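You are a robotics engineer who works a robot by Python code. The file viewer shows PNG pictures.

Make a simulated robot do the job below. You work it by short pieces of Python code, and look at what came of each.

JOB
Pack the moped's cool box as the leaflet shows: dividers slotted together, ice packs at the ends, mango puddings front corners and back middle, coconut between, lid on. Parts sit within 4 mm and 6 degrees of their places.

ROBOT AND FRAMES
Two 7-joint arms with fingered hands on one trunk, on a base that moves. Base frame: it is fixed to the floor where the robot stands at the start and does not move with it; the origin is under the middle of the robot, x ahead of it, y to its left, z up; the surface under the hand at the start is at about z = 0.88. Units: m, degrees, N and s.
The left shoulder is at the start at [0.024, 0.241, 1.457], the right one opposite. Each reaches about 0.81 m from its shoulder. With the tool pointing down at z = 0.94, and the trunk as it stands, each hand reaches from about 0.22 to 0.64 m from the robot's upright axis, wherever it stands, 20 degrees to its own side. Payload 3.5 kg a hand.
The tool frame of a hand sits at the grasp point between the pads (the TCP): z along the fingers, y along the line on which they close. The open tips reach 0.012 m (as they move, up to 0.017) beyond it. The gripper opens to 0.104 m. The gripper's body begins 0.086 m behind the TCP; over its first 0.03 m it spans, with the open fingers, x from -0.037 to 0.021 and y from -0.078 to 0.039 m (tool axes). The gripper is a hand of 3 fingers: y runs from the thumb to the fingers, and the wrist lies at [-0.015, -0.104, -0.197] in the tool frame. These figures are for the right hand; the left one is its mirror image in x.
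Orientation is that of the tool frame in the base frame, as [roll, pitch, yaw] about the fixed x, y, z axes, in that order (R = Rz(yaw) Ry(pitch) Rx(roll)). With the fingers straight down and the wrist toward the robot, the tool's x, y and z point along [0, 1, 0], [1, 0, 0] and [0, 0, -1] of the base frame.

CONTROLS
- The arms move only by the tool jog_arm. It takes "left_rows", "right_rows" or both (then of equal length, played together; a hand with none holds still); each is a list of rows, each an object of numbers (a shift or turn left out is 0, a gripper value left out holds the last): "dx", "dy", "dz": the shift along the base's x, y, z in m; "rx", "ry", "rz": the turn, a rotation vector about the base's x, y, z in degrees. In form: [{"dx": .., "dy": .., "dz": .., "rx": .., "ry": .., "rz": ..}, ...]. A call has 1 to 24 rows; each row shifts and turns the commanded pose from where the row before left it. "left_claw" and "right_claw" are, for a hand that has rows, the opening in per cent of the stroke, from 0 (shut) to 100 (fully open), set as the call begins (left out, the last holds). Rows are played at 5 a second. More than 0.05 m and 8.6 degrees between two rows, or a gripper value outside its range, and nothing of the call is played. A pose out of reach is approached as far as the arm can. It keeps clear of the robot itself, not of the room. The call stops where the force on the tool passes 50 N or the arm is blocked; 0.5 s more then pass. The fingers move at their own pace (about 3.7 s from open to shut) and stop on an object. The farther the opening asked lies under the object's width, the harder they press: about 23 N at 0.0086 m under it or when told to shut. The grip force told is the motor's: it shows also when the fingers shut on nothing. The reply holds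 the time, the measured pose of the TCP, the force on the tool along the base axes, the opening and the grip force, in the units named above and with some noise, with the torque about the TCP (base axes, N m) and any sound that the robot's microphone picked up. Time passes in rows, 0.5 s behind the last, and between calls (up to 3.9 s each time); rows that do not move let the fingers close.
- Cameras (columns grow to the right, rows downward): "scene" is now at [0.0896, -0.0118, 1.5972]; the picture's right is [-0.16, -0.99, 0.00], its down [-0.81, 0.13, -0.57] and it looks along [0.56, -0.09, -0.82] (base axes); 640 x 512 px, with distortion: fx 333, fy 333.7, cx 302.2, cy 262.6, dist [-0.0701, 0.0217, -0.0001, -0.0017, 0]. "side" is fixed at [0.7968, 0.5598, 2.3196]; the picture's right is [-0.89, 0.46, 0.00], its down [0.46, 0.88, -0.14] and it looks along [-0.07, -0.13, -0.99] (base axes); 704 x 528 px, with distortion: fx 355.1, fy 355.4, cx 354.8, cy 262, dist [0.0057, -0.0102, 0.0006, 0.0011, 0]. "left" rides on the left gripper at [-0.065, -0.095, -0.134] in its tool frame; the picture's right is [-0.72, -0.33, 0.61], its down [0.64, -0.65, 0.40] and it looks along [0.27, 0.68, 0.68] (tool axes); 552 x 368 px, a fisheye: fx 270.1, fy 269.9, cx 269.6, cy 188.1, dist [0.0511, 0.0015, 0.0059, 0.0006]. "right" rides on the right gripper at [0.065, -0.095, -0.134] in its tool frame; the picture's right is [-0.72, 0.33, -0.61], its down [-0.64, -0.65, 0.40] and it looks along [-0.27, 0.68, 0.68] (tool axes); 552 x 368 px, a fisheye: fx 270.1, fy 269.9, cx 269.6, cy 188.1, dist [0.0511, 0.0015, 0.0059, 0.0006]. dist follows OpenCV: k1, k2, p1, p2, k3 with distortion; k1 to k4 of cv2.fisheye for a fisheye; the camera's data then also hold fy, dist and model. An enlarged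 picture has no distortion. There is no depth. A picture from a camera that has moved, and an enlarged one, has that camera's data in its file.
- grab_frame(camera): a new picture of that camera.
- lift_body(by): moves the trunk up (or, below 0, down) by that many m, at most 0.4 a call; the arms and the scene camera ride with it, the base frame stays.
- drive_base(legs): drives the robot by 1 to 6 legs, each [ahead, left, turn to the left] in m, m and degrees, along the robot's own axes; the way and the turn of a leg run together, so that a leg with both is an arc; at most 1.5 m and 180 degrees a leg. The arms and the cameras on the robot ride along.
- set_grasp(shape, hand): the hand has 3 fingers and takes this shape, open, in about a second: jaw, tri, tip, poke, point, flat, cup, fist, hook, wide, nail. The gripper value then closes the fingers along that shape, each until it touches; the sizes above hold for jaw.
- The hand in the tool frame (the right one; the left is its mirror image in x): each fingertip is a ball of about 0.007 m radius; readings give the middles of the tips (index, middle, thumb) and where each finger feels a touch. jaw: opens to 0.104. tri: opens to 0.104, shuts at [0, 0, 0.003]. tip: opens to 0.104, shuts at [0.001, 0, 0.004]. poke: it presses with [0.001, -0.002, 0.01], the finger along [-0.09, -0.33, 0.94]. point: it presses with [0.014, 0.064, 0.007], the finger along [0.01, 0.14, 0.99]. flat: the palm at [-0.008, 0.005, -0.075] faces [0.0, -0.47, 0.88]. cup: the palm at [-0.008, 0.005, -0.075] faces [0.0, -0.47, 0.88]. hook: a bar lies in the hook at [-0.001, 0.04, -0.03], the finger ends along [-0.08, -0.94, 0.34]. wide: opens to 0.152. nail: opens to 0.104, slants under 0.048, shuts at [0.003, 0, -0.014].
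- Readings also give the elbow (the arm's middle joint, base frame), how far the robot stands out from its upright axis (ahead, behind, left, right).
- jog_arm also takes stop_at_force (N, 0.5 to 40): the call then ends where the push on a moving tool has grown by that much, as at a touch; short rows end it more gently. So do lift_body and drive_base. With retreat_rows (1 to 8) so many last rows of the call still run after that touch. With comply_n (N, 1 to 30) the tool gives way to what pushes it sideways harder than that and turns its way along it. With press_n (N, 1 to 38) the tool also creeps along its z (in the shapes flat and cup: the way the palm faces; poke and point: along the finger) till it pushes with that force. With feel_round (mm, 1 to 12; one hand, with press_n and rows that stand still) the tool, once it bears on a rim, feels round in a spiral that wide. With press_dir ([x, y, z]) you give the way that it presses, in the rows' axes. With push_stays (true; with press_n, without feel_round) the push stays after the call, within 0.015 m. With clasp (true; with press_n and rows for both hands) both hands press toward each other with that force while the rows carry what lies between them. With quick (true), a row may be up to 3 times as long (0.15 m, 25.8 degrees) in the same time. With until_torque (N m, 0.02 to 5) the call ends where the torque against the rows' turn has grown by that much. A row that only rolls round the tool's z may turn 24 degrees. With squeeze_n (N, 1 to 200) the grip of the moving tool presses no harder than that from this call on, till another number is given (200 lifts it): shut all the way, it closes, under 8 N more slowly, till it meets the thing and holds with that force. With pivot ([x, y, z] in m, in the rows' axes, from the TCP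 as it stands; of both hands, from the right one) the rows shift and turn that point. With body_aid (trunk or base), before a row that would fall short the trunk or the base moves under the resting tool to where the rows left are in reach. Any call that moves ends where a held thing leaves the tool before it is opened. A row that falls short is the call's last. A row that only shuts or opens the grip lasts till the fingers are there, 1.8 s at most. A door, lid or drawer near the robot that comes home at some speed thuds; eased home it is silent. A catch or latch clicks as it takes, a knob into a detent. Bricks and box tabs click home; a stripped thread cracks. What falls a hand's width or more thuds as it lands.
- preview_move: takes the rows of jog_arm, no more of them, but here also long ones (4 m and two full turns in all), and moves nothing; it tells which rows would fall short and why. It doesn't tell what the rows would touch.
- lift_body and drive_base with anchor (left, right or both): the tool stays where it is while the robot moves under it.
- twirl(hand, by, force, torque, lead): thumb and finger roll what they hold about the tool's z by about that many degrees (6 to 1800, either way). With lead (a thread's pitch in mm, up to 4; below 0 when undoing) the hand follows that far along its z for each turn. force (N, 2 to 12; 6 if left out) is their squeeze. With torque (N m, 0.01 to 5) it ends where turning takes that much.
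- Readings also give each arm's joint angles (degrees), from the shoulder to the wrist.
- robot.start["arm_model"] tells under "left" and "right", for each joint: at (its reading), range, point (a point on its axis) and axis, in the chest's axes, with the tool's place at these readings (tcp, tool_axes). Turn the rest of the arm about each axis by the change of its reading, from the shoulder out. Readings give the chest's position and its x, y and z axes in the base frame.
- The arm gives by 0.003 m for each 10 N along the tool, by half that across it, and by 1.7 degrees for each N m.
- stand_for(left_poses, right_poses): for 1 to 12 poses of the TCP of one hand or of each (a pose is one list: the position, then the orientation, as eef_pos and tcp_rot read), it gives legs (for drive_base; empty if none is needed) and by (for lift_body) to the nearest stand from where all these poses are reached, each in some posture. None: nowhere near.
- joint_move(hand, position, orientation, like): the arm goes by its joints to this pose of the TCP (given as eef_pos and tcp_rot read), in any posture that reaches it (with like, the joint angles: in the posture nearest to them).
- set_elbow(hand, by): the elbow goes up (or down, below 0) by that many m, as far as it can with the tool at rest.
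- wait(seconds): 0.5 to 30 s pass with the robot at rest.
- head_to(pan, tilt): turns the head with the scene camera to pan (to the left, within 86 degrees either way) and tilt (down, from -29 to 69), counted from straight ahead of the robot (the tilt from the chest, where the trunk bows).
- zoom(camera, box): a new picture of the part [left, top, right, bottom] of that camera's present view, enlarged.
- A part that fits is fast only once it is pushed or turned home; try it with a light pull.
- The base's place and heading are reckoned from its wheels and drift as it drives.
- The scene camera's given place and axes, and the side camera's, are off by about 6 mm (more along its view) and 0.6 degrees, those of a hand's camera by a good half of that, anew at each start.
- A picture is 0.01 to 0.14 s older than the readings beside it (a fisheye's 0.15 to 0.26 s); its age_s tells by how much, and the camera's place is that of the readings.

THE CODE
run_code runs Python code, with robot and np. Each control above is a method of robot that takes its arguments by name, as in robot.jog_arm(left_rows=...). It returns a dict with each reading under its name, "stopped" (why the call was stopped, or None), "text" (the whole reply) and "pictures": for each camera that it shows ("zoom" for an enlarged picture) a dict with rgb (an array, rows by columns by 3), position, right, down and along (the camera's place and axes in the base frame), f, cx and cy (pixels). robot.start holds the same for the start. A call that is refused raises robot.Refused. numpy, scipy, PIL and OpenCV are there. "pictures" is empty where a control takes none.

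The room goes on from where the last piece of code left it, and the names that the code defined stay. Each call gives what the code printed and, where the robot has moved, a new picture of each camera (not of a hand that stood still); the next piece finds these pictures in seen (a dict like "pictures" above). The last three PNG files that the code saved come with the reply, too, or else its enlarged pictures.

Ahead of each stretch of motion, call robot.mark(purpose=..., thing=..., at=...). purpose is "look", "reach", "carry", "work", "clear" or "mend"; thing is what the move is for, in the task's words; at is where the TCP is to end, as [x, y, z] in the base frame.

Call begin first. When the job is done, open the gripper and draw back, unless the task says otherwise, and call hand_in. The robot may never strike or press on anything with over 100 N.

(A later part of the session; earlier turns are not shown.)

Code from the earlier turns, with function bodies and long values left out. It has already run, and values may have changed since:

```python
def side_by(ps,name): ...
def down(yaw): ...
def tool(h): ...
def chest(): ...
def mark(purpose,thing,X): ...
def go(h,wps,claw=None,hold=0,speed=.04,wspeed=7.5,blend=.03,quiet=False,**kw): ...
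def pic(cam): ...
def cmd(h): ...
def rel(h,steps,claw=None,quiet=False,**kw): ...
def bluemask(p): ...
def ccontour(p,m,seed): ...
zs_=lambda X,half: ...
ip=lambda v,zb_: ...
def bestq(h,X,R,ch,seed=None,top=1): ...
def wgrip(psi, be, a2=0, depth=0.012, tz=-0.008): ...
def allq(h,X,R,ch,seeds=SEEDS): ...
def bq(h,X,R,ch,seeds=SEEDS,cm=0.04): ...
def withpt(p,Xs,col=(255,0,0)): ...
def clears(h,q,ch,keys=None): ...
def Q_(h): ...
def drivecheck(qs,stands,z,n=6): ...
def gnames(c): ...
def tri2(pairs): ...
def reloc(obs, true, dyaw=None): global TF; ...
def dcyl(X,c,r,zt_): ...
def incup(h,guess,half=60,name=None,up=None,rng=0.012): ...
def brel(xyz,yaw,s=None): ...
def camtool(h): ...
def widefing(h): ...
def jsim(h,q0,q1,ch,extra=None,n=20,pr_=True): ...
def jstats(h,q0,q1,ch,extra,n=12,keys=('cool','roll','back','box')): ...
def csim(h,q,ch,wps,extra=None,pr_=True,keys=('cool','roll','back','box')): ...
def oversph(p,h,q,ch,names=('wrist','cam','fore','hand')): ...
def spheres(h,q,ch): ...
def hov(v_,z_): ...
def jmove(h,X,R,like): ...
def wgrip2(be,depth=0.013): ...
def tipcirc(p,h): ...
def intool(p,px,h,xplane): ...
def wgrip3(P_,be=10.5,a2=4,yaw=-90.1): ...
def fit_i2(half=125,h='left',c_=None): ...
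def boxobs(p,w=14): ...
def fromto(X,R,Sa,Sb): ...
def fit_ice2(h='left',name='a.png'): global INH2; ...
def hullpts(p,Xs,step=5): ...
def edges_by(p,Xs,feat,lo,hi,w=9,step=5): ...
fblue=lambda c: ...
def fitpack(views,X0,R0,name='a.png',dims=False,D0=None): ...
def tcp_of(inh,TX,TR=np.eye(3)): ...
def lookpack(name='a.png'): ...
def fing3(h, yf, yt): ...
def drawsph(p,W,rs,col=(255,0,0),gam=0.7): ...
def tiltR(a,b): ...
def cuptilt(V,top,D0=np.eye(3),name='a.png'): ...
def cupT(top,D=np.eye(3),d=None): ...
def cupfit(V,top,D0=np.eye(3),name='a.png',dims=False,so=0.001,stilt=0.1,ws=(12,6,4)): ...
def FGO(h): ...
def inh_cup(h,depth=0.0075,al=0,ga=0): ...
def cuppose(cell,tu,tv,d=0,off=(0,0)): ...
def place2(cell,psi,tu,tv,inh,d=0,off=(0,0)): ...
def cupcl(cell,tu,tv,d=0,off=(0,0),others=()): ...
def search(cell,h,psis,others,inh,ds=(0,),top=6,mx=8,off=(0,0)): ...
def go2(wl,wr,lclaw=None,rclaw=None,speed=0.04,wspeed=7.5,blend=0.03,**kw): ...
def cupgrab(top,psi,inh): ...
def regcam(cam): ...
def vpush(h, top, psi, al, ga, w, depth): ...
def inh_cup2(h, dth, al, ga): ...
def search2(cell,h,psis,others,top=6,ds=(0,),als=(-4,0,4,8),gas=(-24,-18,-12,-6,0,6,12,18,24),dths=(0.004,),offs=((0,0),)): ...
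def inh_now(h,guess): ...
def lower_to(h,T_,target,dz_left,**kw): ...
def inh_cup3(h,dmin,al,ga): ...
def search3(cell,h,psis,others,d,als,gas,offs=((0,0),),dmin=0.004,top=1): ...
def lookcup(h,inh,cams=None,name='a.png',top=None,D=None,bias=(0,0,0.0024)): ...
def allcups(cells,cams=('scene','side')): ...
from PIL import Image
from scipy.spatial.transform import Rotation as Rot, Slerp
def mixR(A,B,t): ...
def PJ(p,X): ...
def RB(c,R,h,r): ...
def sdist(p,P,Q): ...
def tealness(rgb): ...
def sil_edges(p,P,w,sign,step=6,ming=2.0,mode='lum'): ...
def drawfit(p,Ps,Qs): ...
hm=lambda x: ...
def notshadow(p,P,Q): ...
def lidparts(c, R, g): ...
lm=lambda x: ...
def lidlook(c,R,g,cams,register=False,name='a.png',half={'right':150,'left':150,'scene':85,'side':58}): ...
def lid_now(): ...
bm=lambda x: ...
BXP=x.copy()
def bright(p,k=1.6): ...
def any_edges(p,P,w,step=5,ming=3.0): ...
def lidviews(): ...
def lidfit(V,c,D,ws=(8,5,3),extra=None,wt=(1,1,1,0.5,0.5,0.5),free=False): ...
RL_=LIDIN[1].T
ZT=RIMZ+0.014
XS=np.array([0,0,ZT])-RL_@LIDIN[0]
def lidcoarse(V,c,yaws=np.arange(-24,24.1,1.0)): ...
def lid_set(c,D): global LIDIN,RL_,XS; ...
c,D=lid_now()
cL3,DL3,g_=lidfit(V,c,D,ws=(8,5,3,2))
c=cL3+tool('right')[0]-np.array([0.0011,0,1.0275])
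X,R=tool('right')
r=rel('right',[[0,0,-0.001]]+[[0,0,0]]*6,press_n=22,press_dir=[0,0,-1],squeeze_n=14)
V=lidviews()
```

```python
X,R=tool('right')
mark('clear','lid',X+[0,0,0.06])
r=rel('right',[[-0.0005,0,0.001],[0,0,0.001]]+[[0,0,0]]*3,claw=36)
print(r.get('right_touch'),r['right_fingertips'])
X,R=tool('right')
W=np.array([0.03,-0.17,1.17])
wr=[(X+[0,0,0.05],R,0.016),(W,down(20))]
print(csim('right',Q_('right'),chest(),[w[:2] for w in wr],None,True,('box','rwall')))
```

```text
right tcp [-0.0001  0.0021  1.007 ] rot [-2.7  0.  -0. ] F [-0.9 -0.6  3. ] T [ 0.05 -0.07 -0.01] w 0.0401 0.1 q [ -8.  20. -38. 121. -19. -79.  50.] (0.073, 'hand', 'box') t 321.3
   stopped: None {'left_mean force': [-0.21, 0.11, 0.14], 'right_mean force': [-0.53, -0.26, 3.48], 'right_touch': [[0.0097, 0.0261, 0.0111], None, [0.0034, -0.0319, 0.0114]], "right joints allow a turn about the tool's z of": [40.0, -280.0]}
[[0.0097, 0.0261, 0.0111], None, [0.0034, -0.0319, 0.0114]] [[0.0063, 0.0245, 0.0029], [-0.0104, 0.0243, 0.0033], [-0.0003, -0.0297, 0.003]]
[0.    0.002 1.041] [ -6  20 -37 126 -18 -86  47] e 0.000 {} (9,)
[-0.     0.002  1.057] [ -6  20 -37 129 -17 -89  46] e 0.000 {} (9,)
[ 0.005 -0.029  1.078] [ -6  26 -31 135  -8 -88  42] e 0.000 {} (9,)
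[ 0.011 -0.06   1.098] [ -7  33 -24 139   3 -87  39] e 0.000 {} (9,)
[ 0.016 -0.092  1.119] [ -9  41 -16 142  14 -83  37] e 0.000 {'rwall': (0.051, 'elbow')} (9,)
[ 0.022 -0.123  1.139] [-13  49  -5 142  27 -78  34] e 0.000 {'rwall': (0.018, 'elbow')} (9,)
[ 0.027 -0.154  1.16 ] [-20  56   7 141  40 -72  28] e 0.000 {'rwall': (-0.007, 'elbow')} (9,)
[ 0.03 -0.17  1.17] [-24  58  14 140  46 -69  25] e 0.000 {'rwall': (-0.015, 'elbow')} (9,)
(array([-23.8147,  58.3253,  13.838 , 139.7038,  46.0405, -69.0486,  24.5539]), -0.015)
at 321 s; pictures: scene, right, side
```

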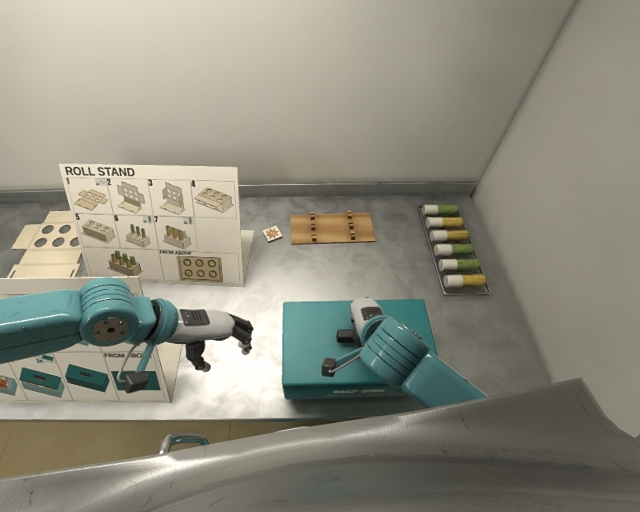

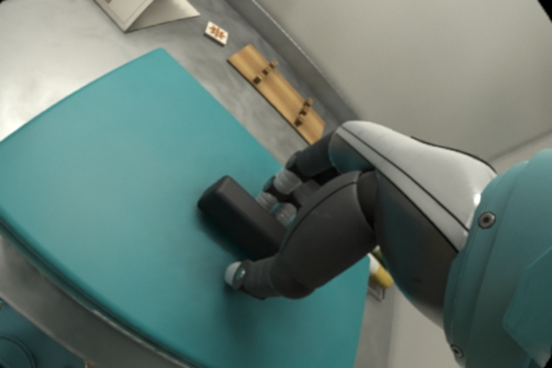

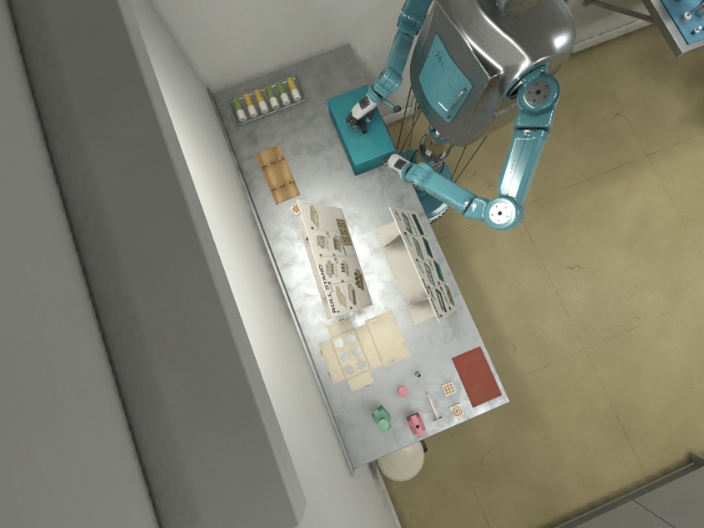

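```python
W=np.array([0.04,-0.02,1.18])
wr=[(X+[0,0,0.05],R,0.016),(W,down(10))]
q_,cl_=csim('right',Q_('right'),chest(),[w[:2] for w in wr],None,True,('box','rwall'))
if cl_>0.05:
    mark('clear','lid',W)
    go('right',wr,blend=0.02,hold=2)
    V=lidviews()
    cL5,DL5,g_=lidfit(V,np.array([0,0,ZT]),np.eye(3),ws=(6,4,3,2))
    side_by([drawfit(V[i],[bm(BXP)],[]) for i in (0,1,2)],'c.png')
```

```text
[0.    0.002 1.041] [ -6  20 -37 126 -18 -86  47] e 0.000 {} (9,)
[-0.     0.002  1.057] [ -6  20 -37 129 -17 -89  46] e 0.000 {} (9,)
[ 0.011 -0.004  1.092] [ -2  21 -34 134 -11 -94  41] e 0.000 {} (9,)
[ 0.023 -0.011  1.127] [  2  22 -30 138  -3 -99  37] e 0.000 {} (9,)
[ 0.034 -0.017  1.162] [   7   22  -26  141    5 -104   33] e 0.000 {} (9,)
[ 0.04 -0.02  1.18] [  10   22  -23  141    9 -107   32] e 0.000 {} (9,)
right tcp [ 0.0402 -0.0212  1.1797] rot [-0.1  0.  10. ] F [0.2 0.5 0. ] T [-0.02  0.03  0.03] w 0.0387 0.0 q [  10.   22.  -23.  141.    9. -106.   32.] (0.145, 'elbow', 'rwall') t 323.4
   stopped: None {'left_mean force': [-0.28, 0.12, -0.07], 'right_mean force': [-0.06, 0.19, -0.18], "right joints allow a turn about the tool's z of": [30.0, -250.0]}
lid [0.     0.0001 0.9975] rpy [ 0.0009 -0.4555  0.0558] [0.0866 0.1512 0.007  0.0042] [(162, 0.27), (279, 0.28), (173, 0.28), (139, 0.71), (58, 0.75), (141, 0.52)]
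at 323 s; pictures: scene, right, side, a.png, b.png, c.png
```

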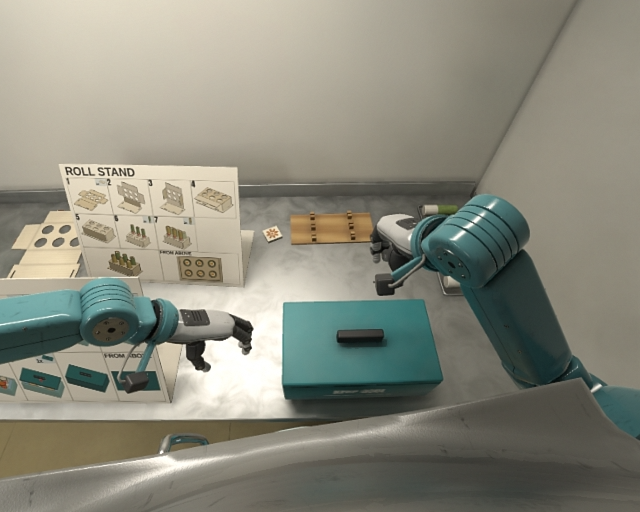

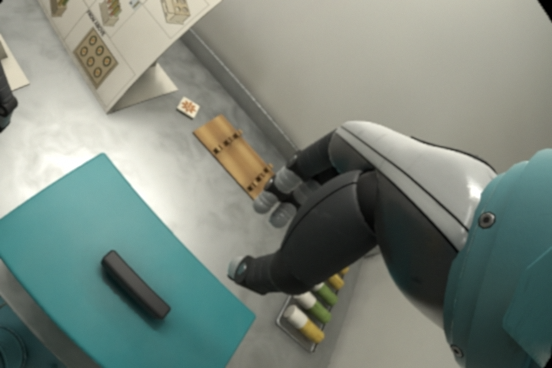

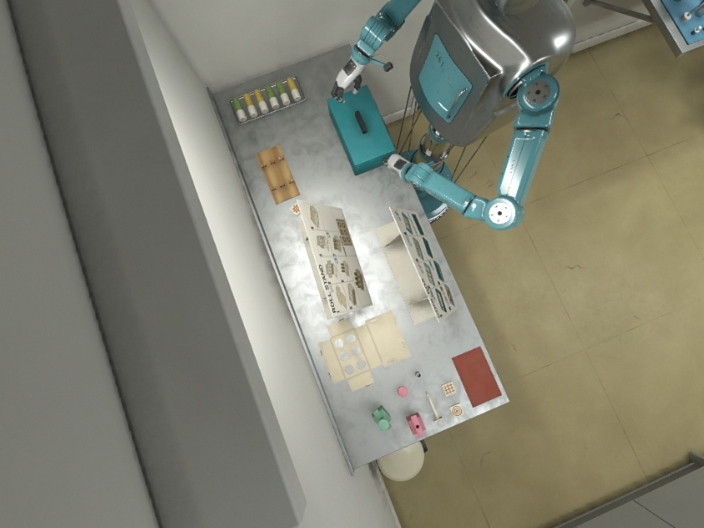

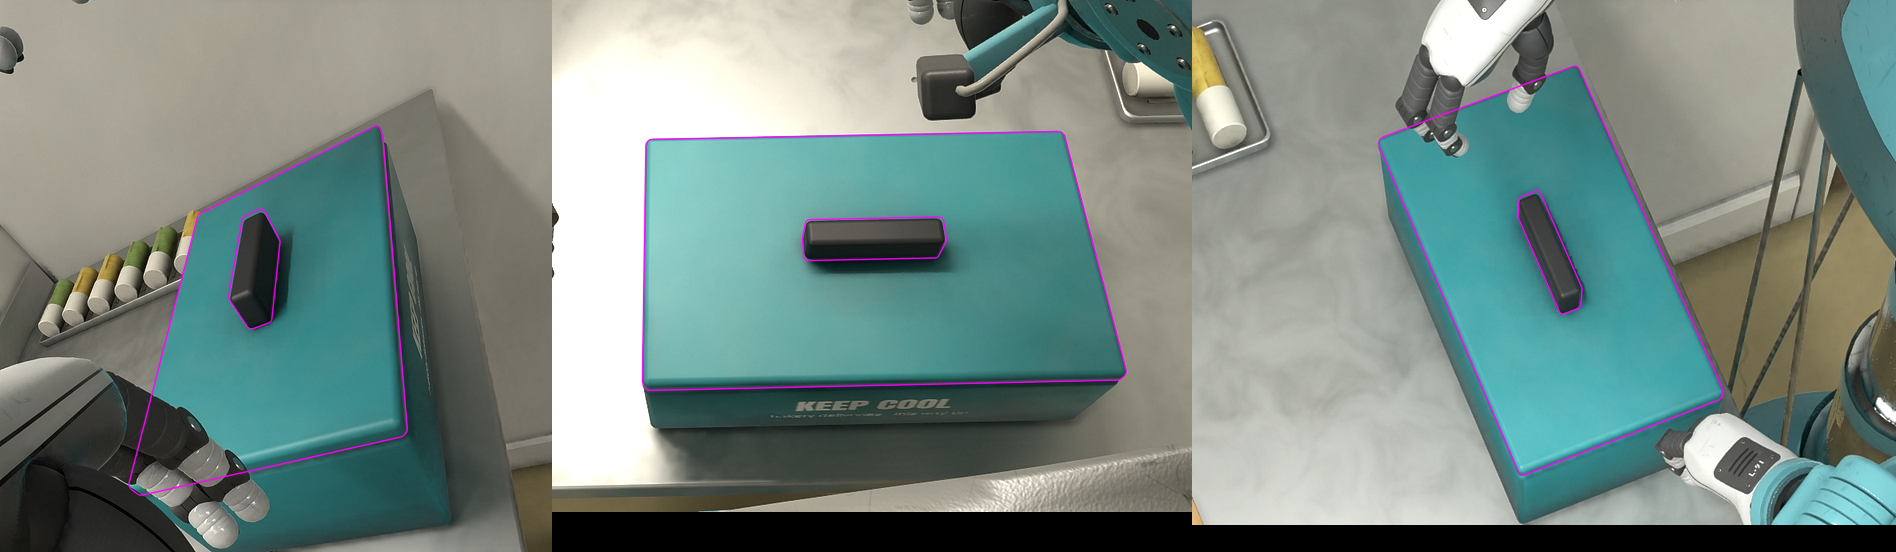

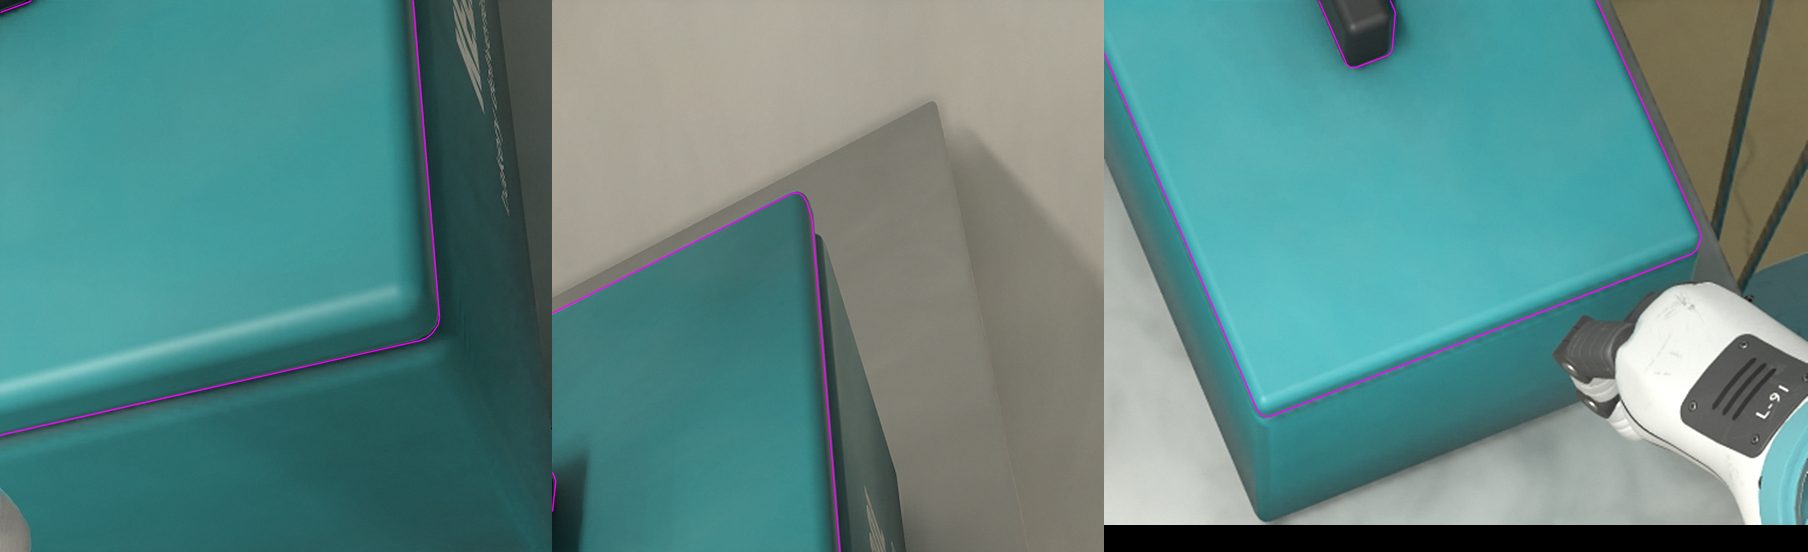

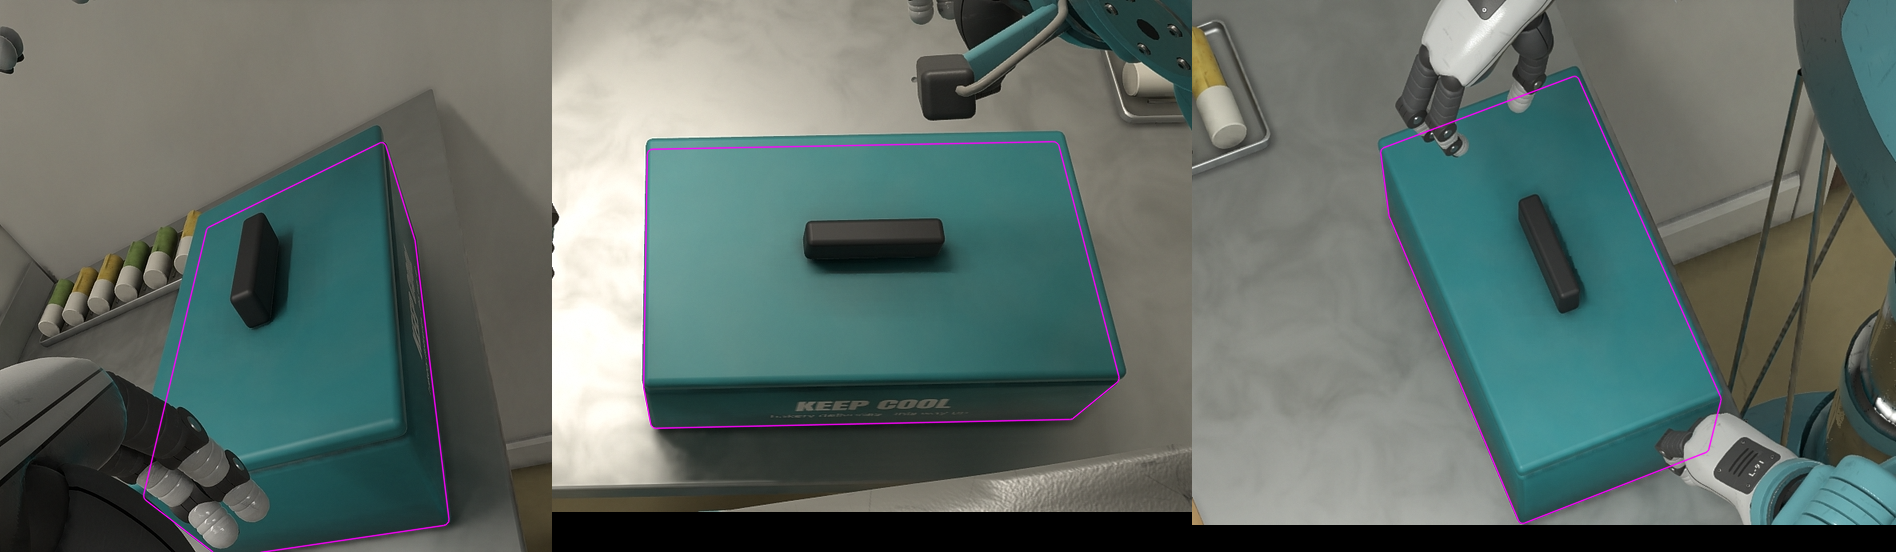

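```python
X,R=tool('left')
W=X+np.array([-0.015,0.015,0.10])
q_,cl_=csim('left',Q_('left'),chest(),[(W,R)],None,True,('cool','roll','box'))
if cl_>0.05:
    mark('clear','cool box',W)
    go('left',[(W,R)],speed=0.03)
p=pic('side')
a=robot.start['pictures']['side']['rgb']; b=p['rgb']
crop=lambda im:np.array(Image.fromarray(im[30:490,190:530]).resize((850,1150),Image.BICUBIC))
Image.fromarray(np.hstack([crop(a),crop(b)])).save('a.png')
```

```text
[-0.054  0.253  1.082] [ 63  53 -99 119  70 -35   0] e 0.000 {} (9,)
[-0.059  0.258  1.115] [ 67  56 -98 124  72 -38   1] e 0.000 {} (9,)
[-0.065  0.263  1.148] [ 70  59 -96 129  76 -41   2] e 0.000 {} (9,)
left tcp [-0.0659  0.2643  1.1479] rot [ -9.7  -0.2 -62. ] F [-0.1  0.2 -0.9] T [ 0.02 -0.02  0.  ] w 0.0577 0.0 q [ 69.  59. -95. 129.  76. -42.   2.] (0.15, 'hand', 'cool') t 324.8
   stopped: None {"left joints allow a turn about the tool's z of": [190.0, -140.0]}
at 325 s; pictures: scene, left, side, a.png
```

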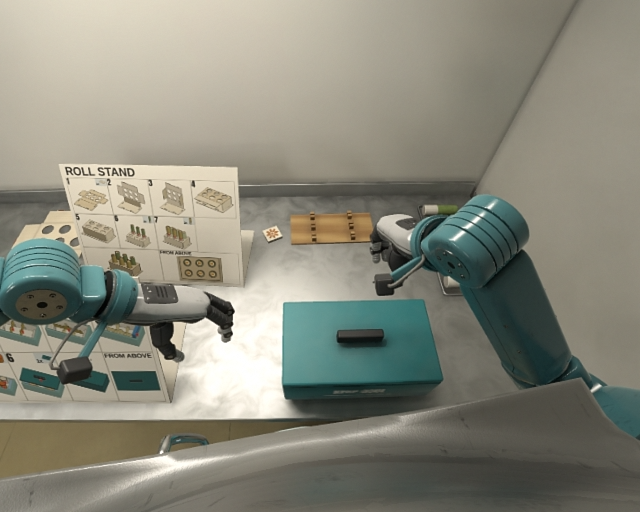

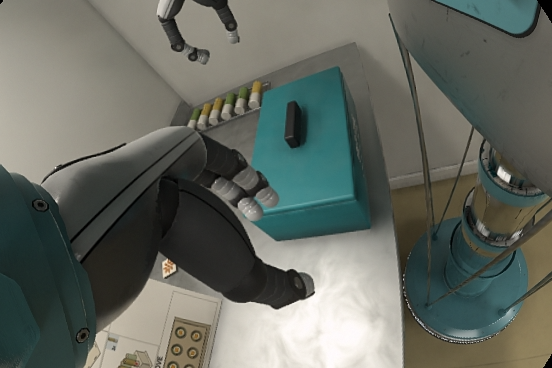

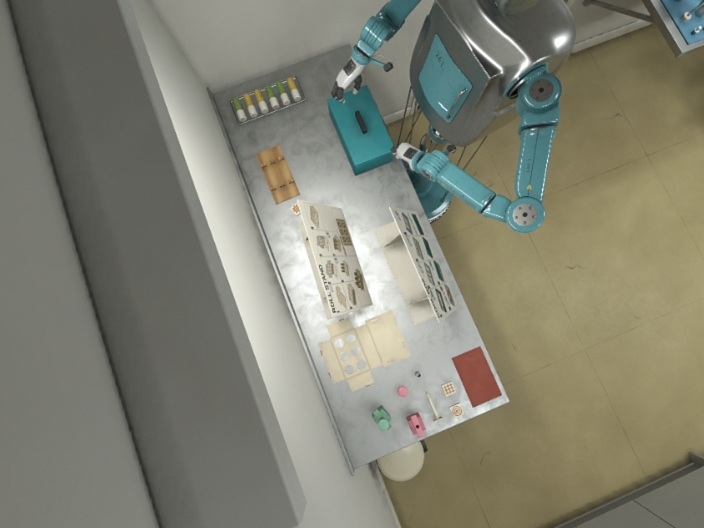

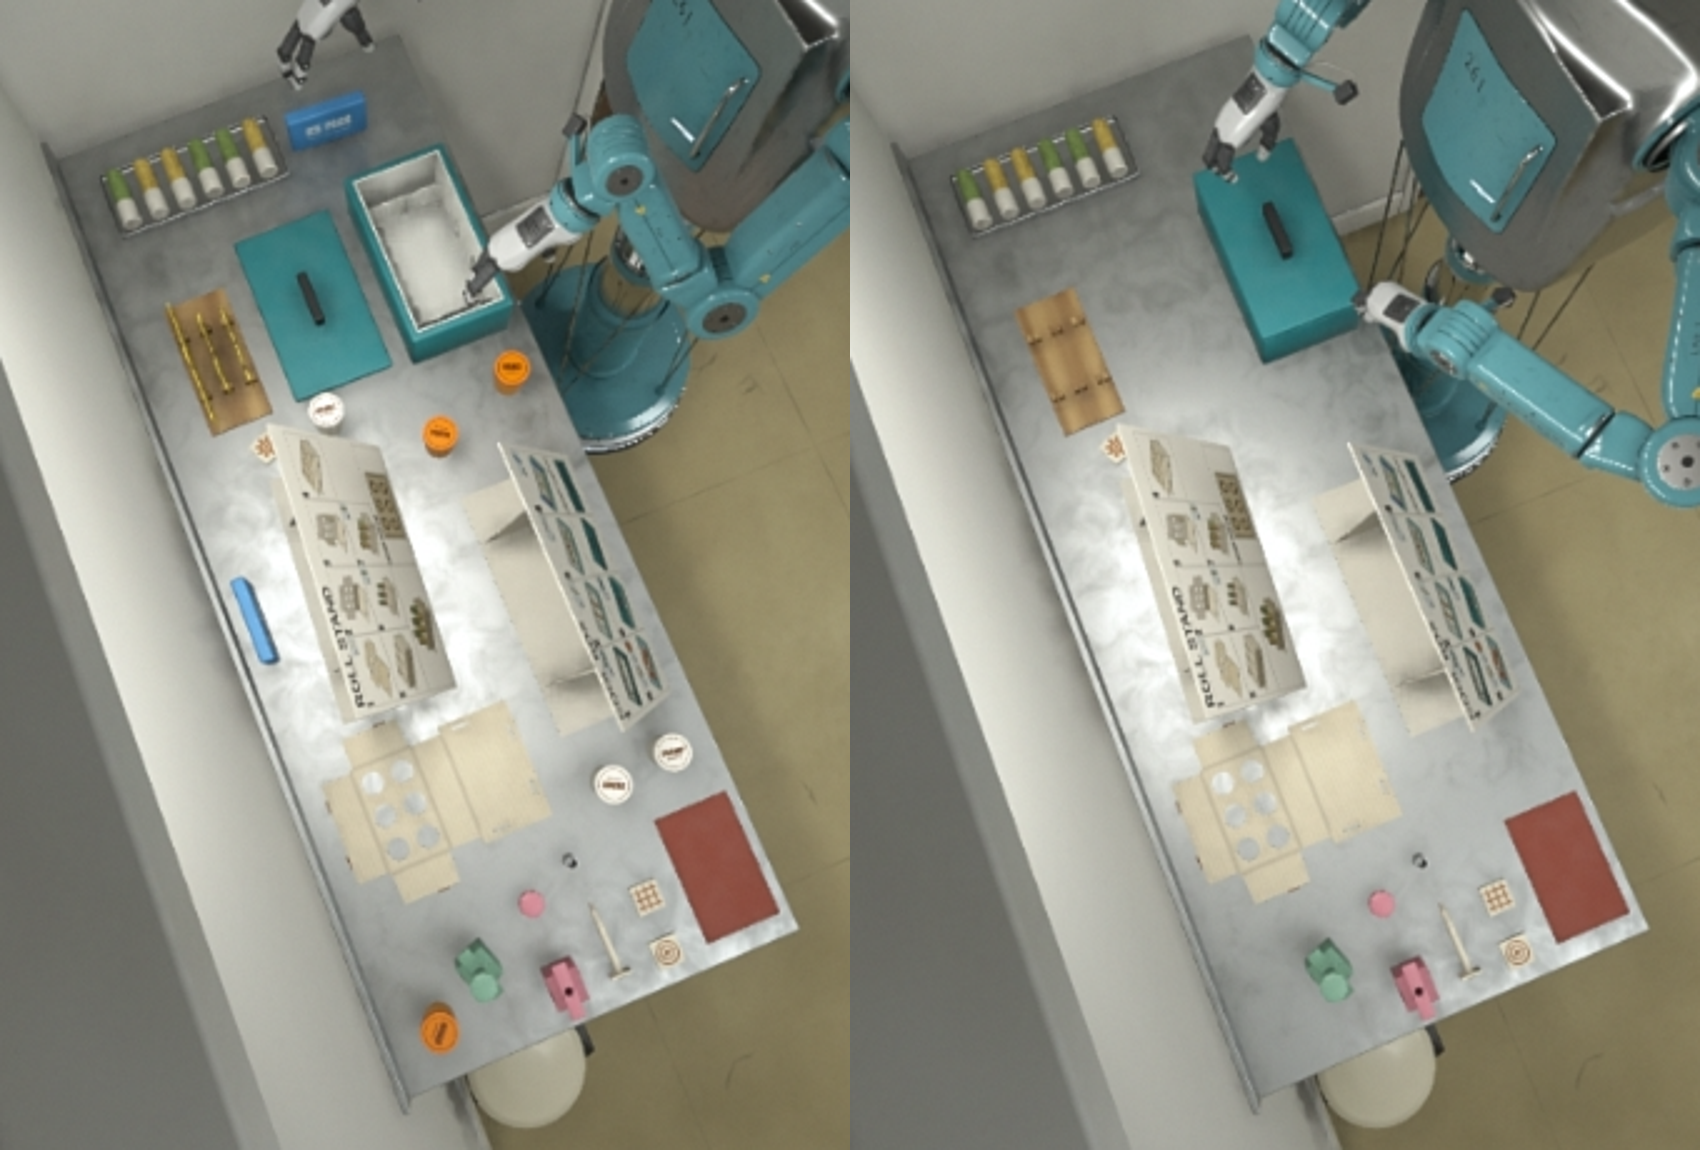

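Request:
hand_in()

```text
Handed in.
```

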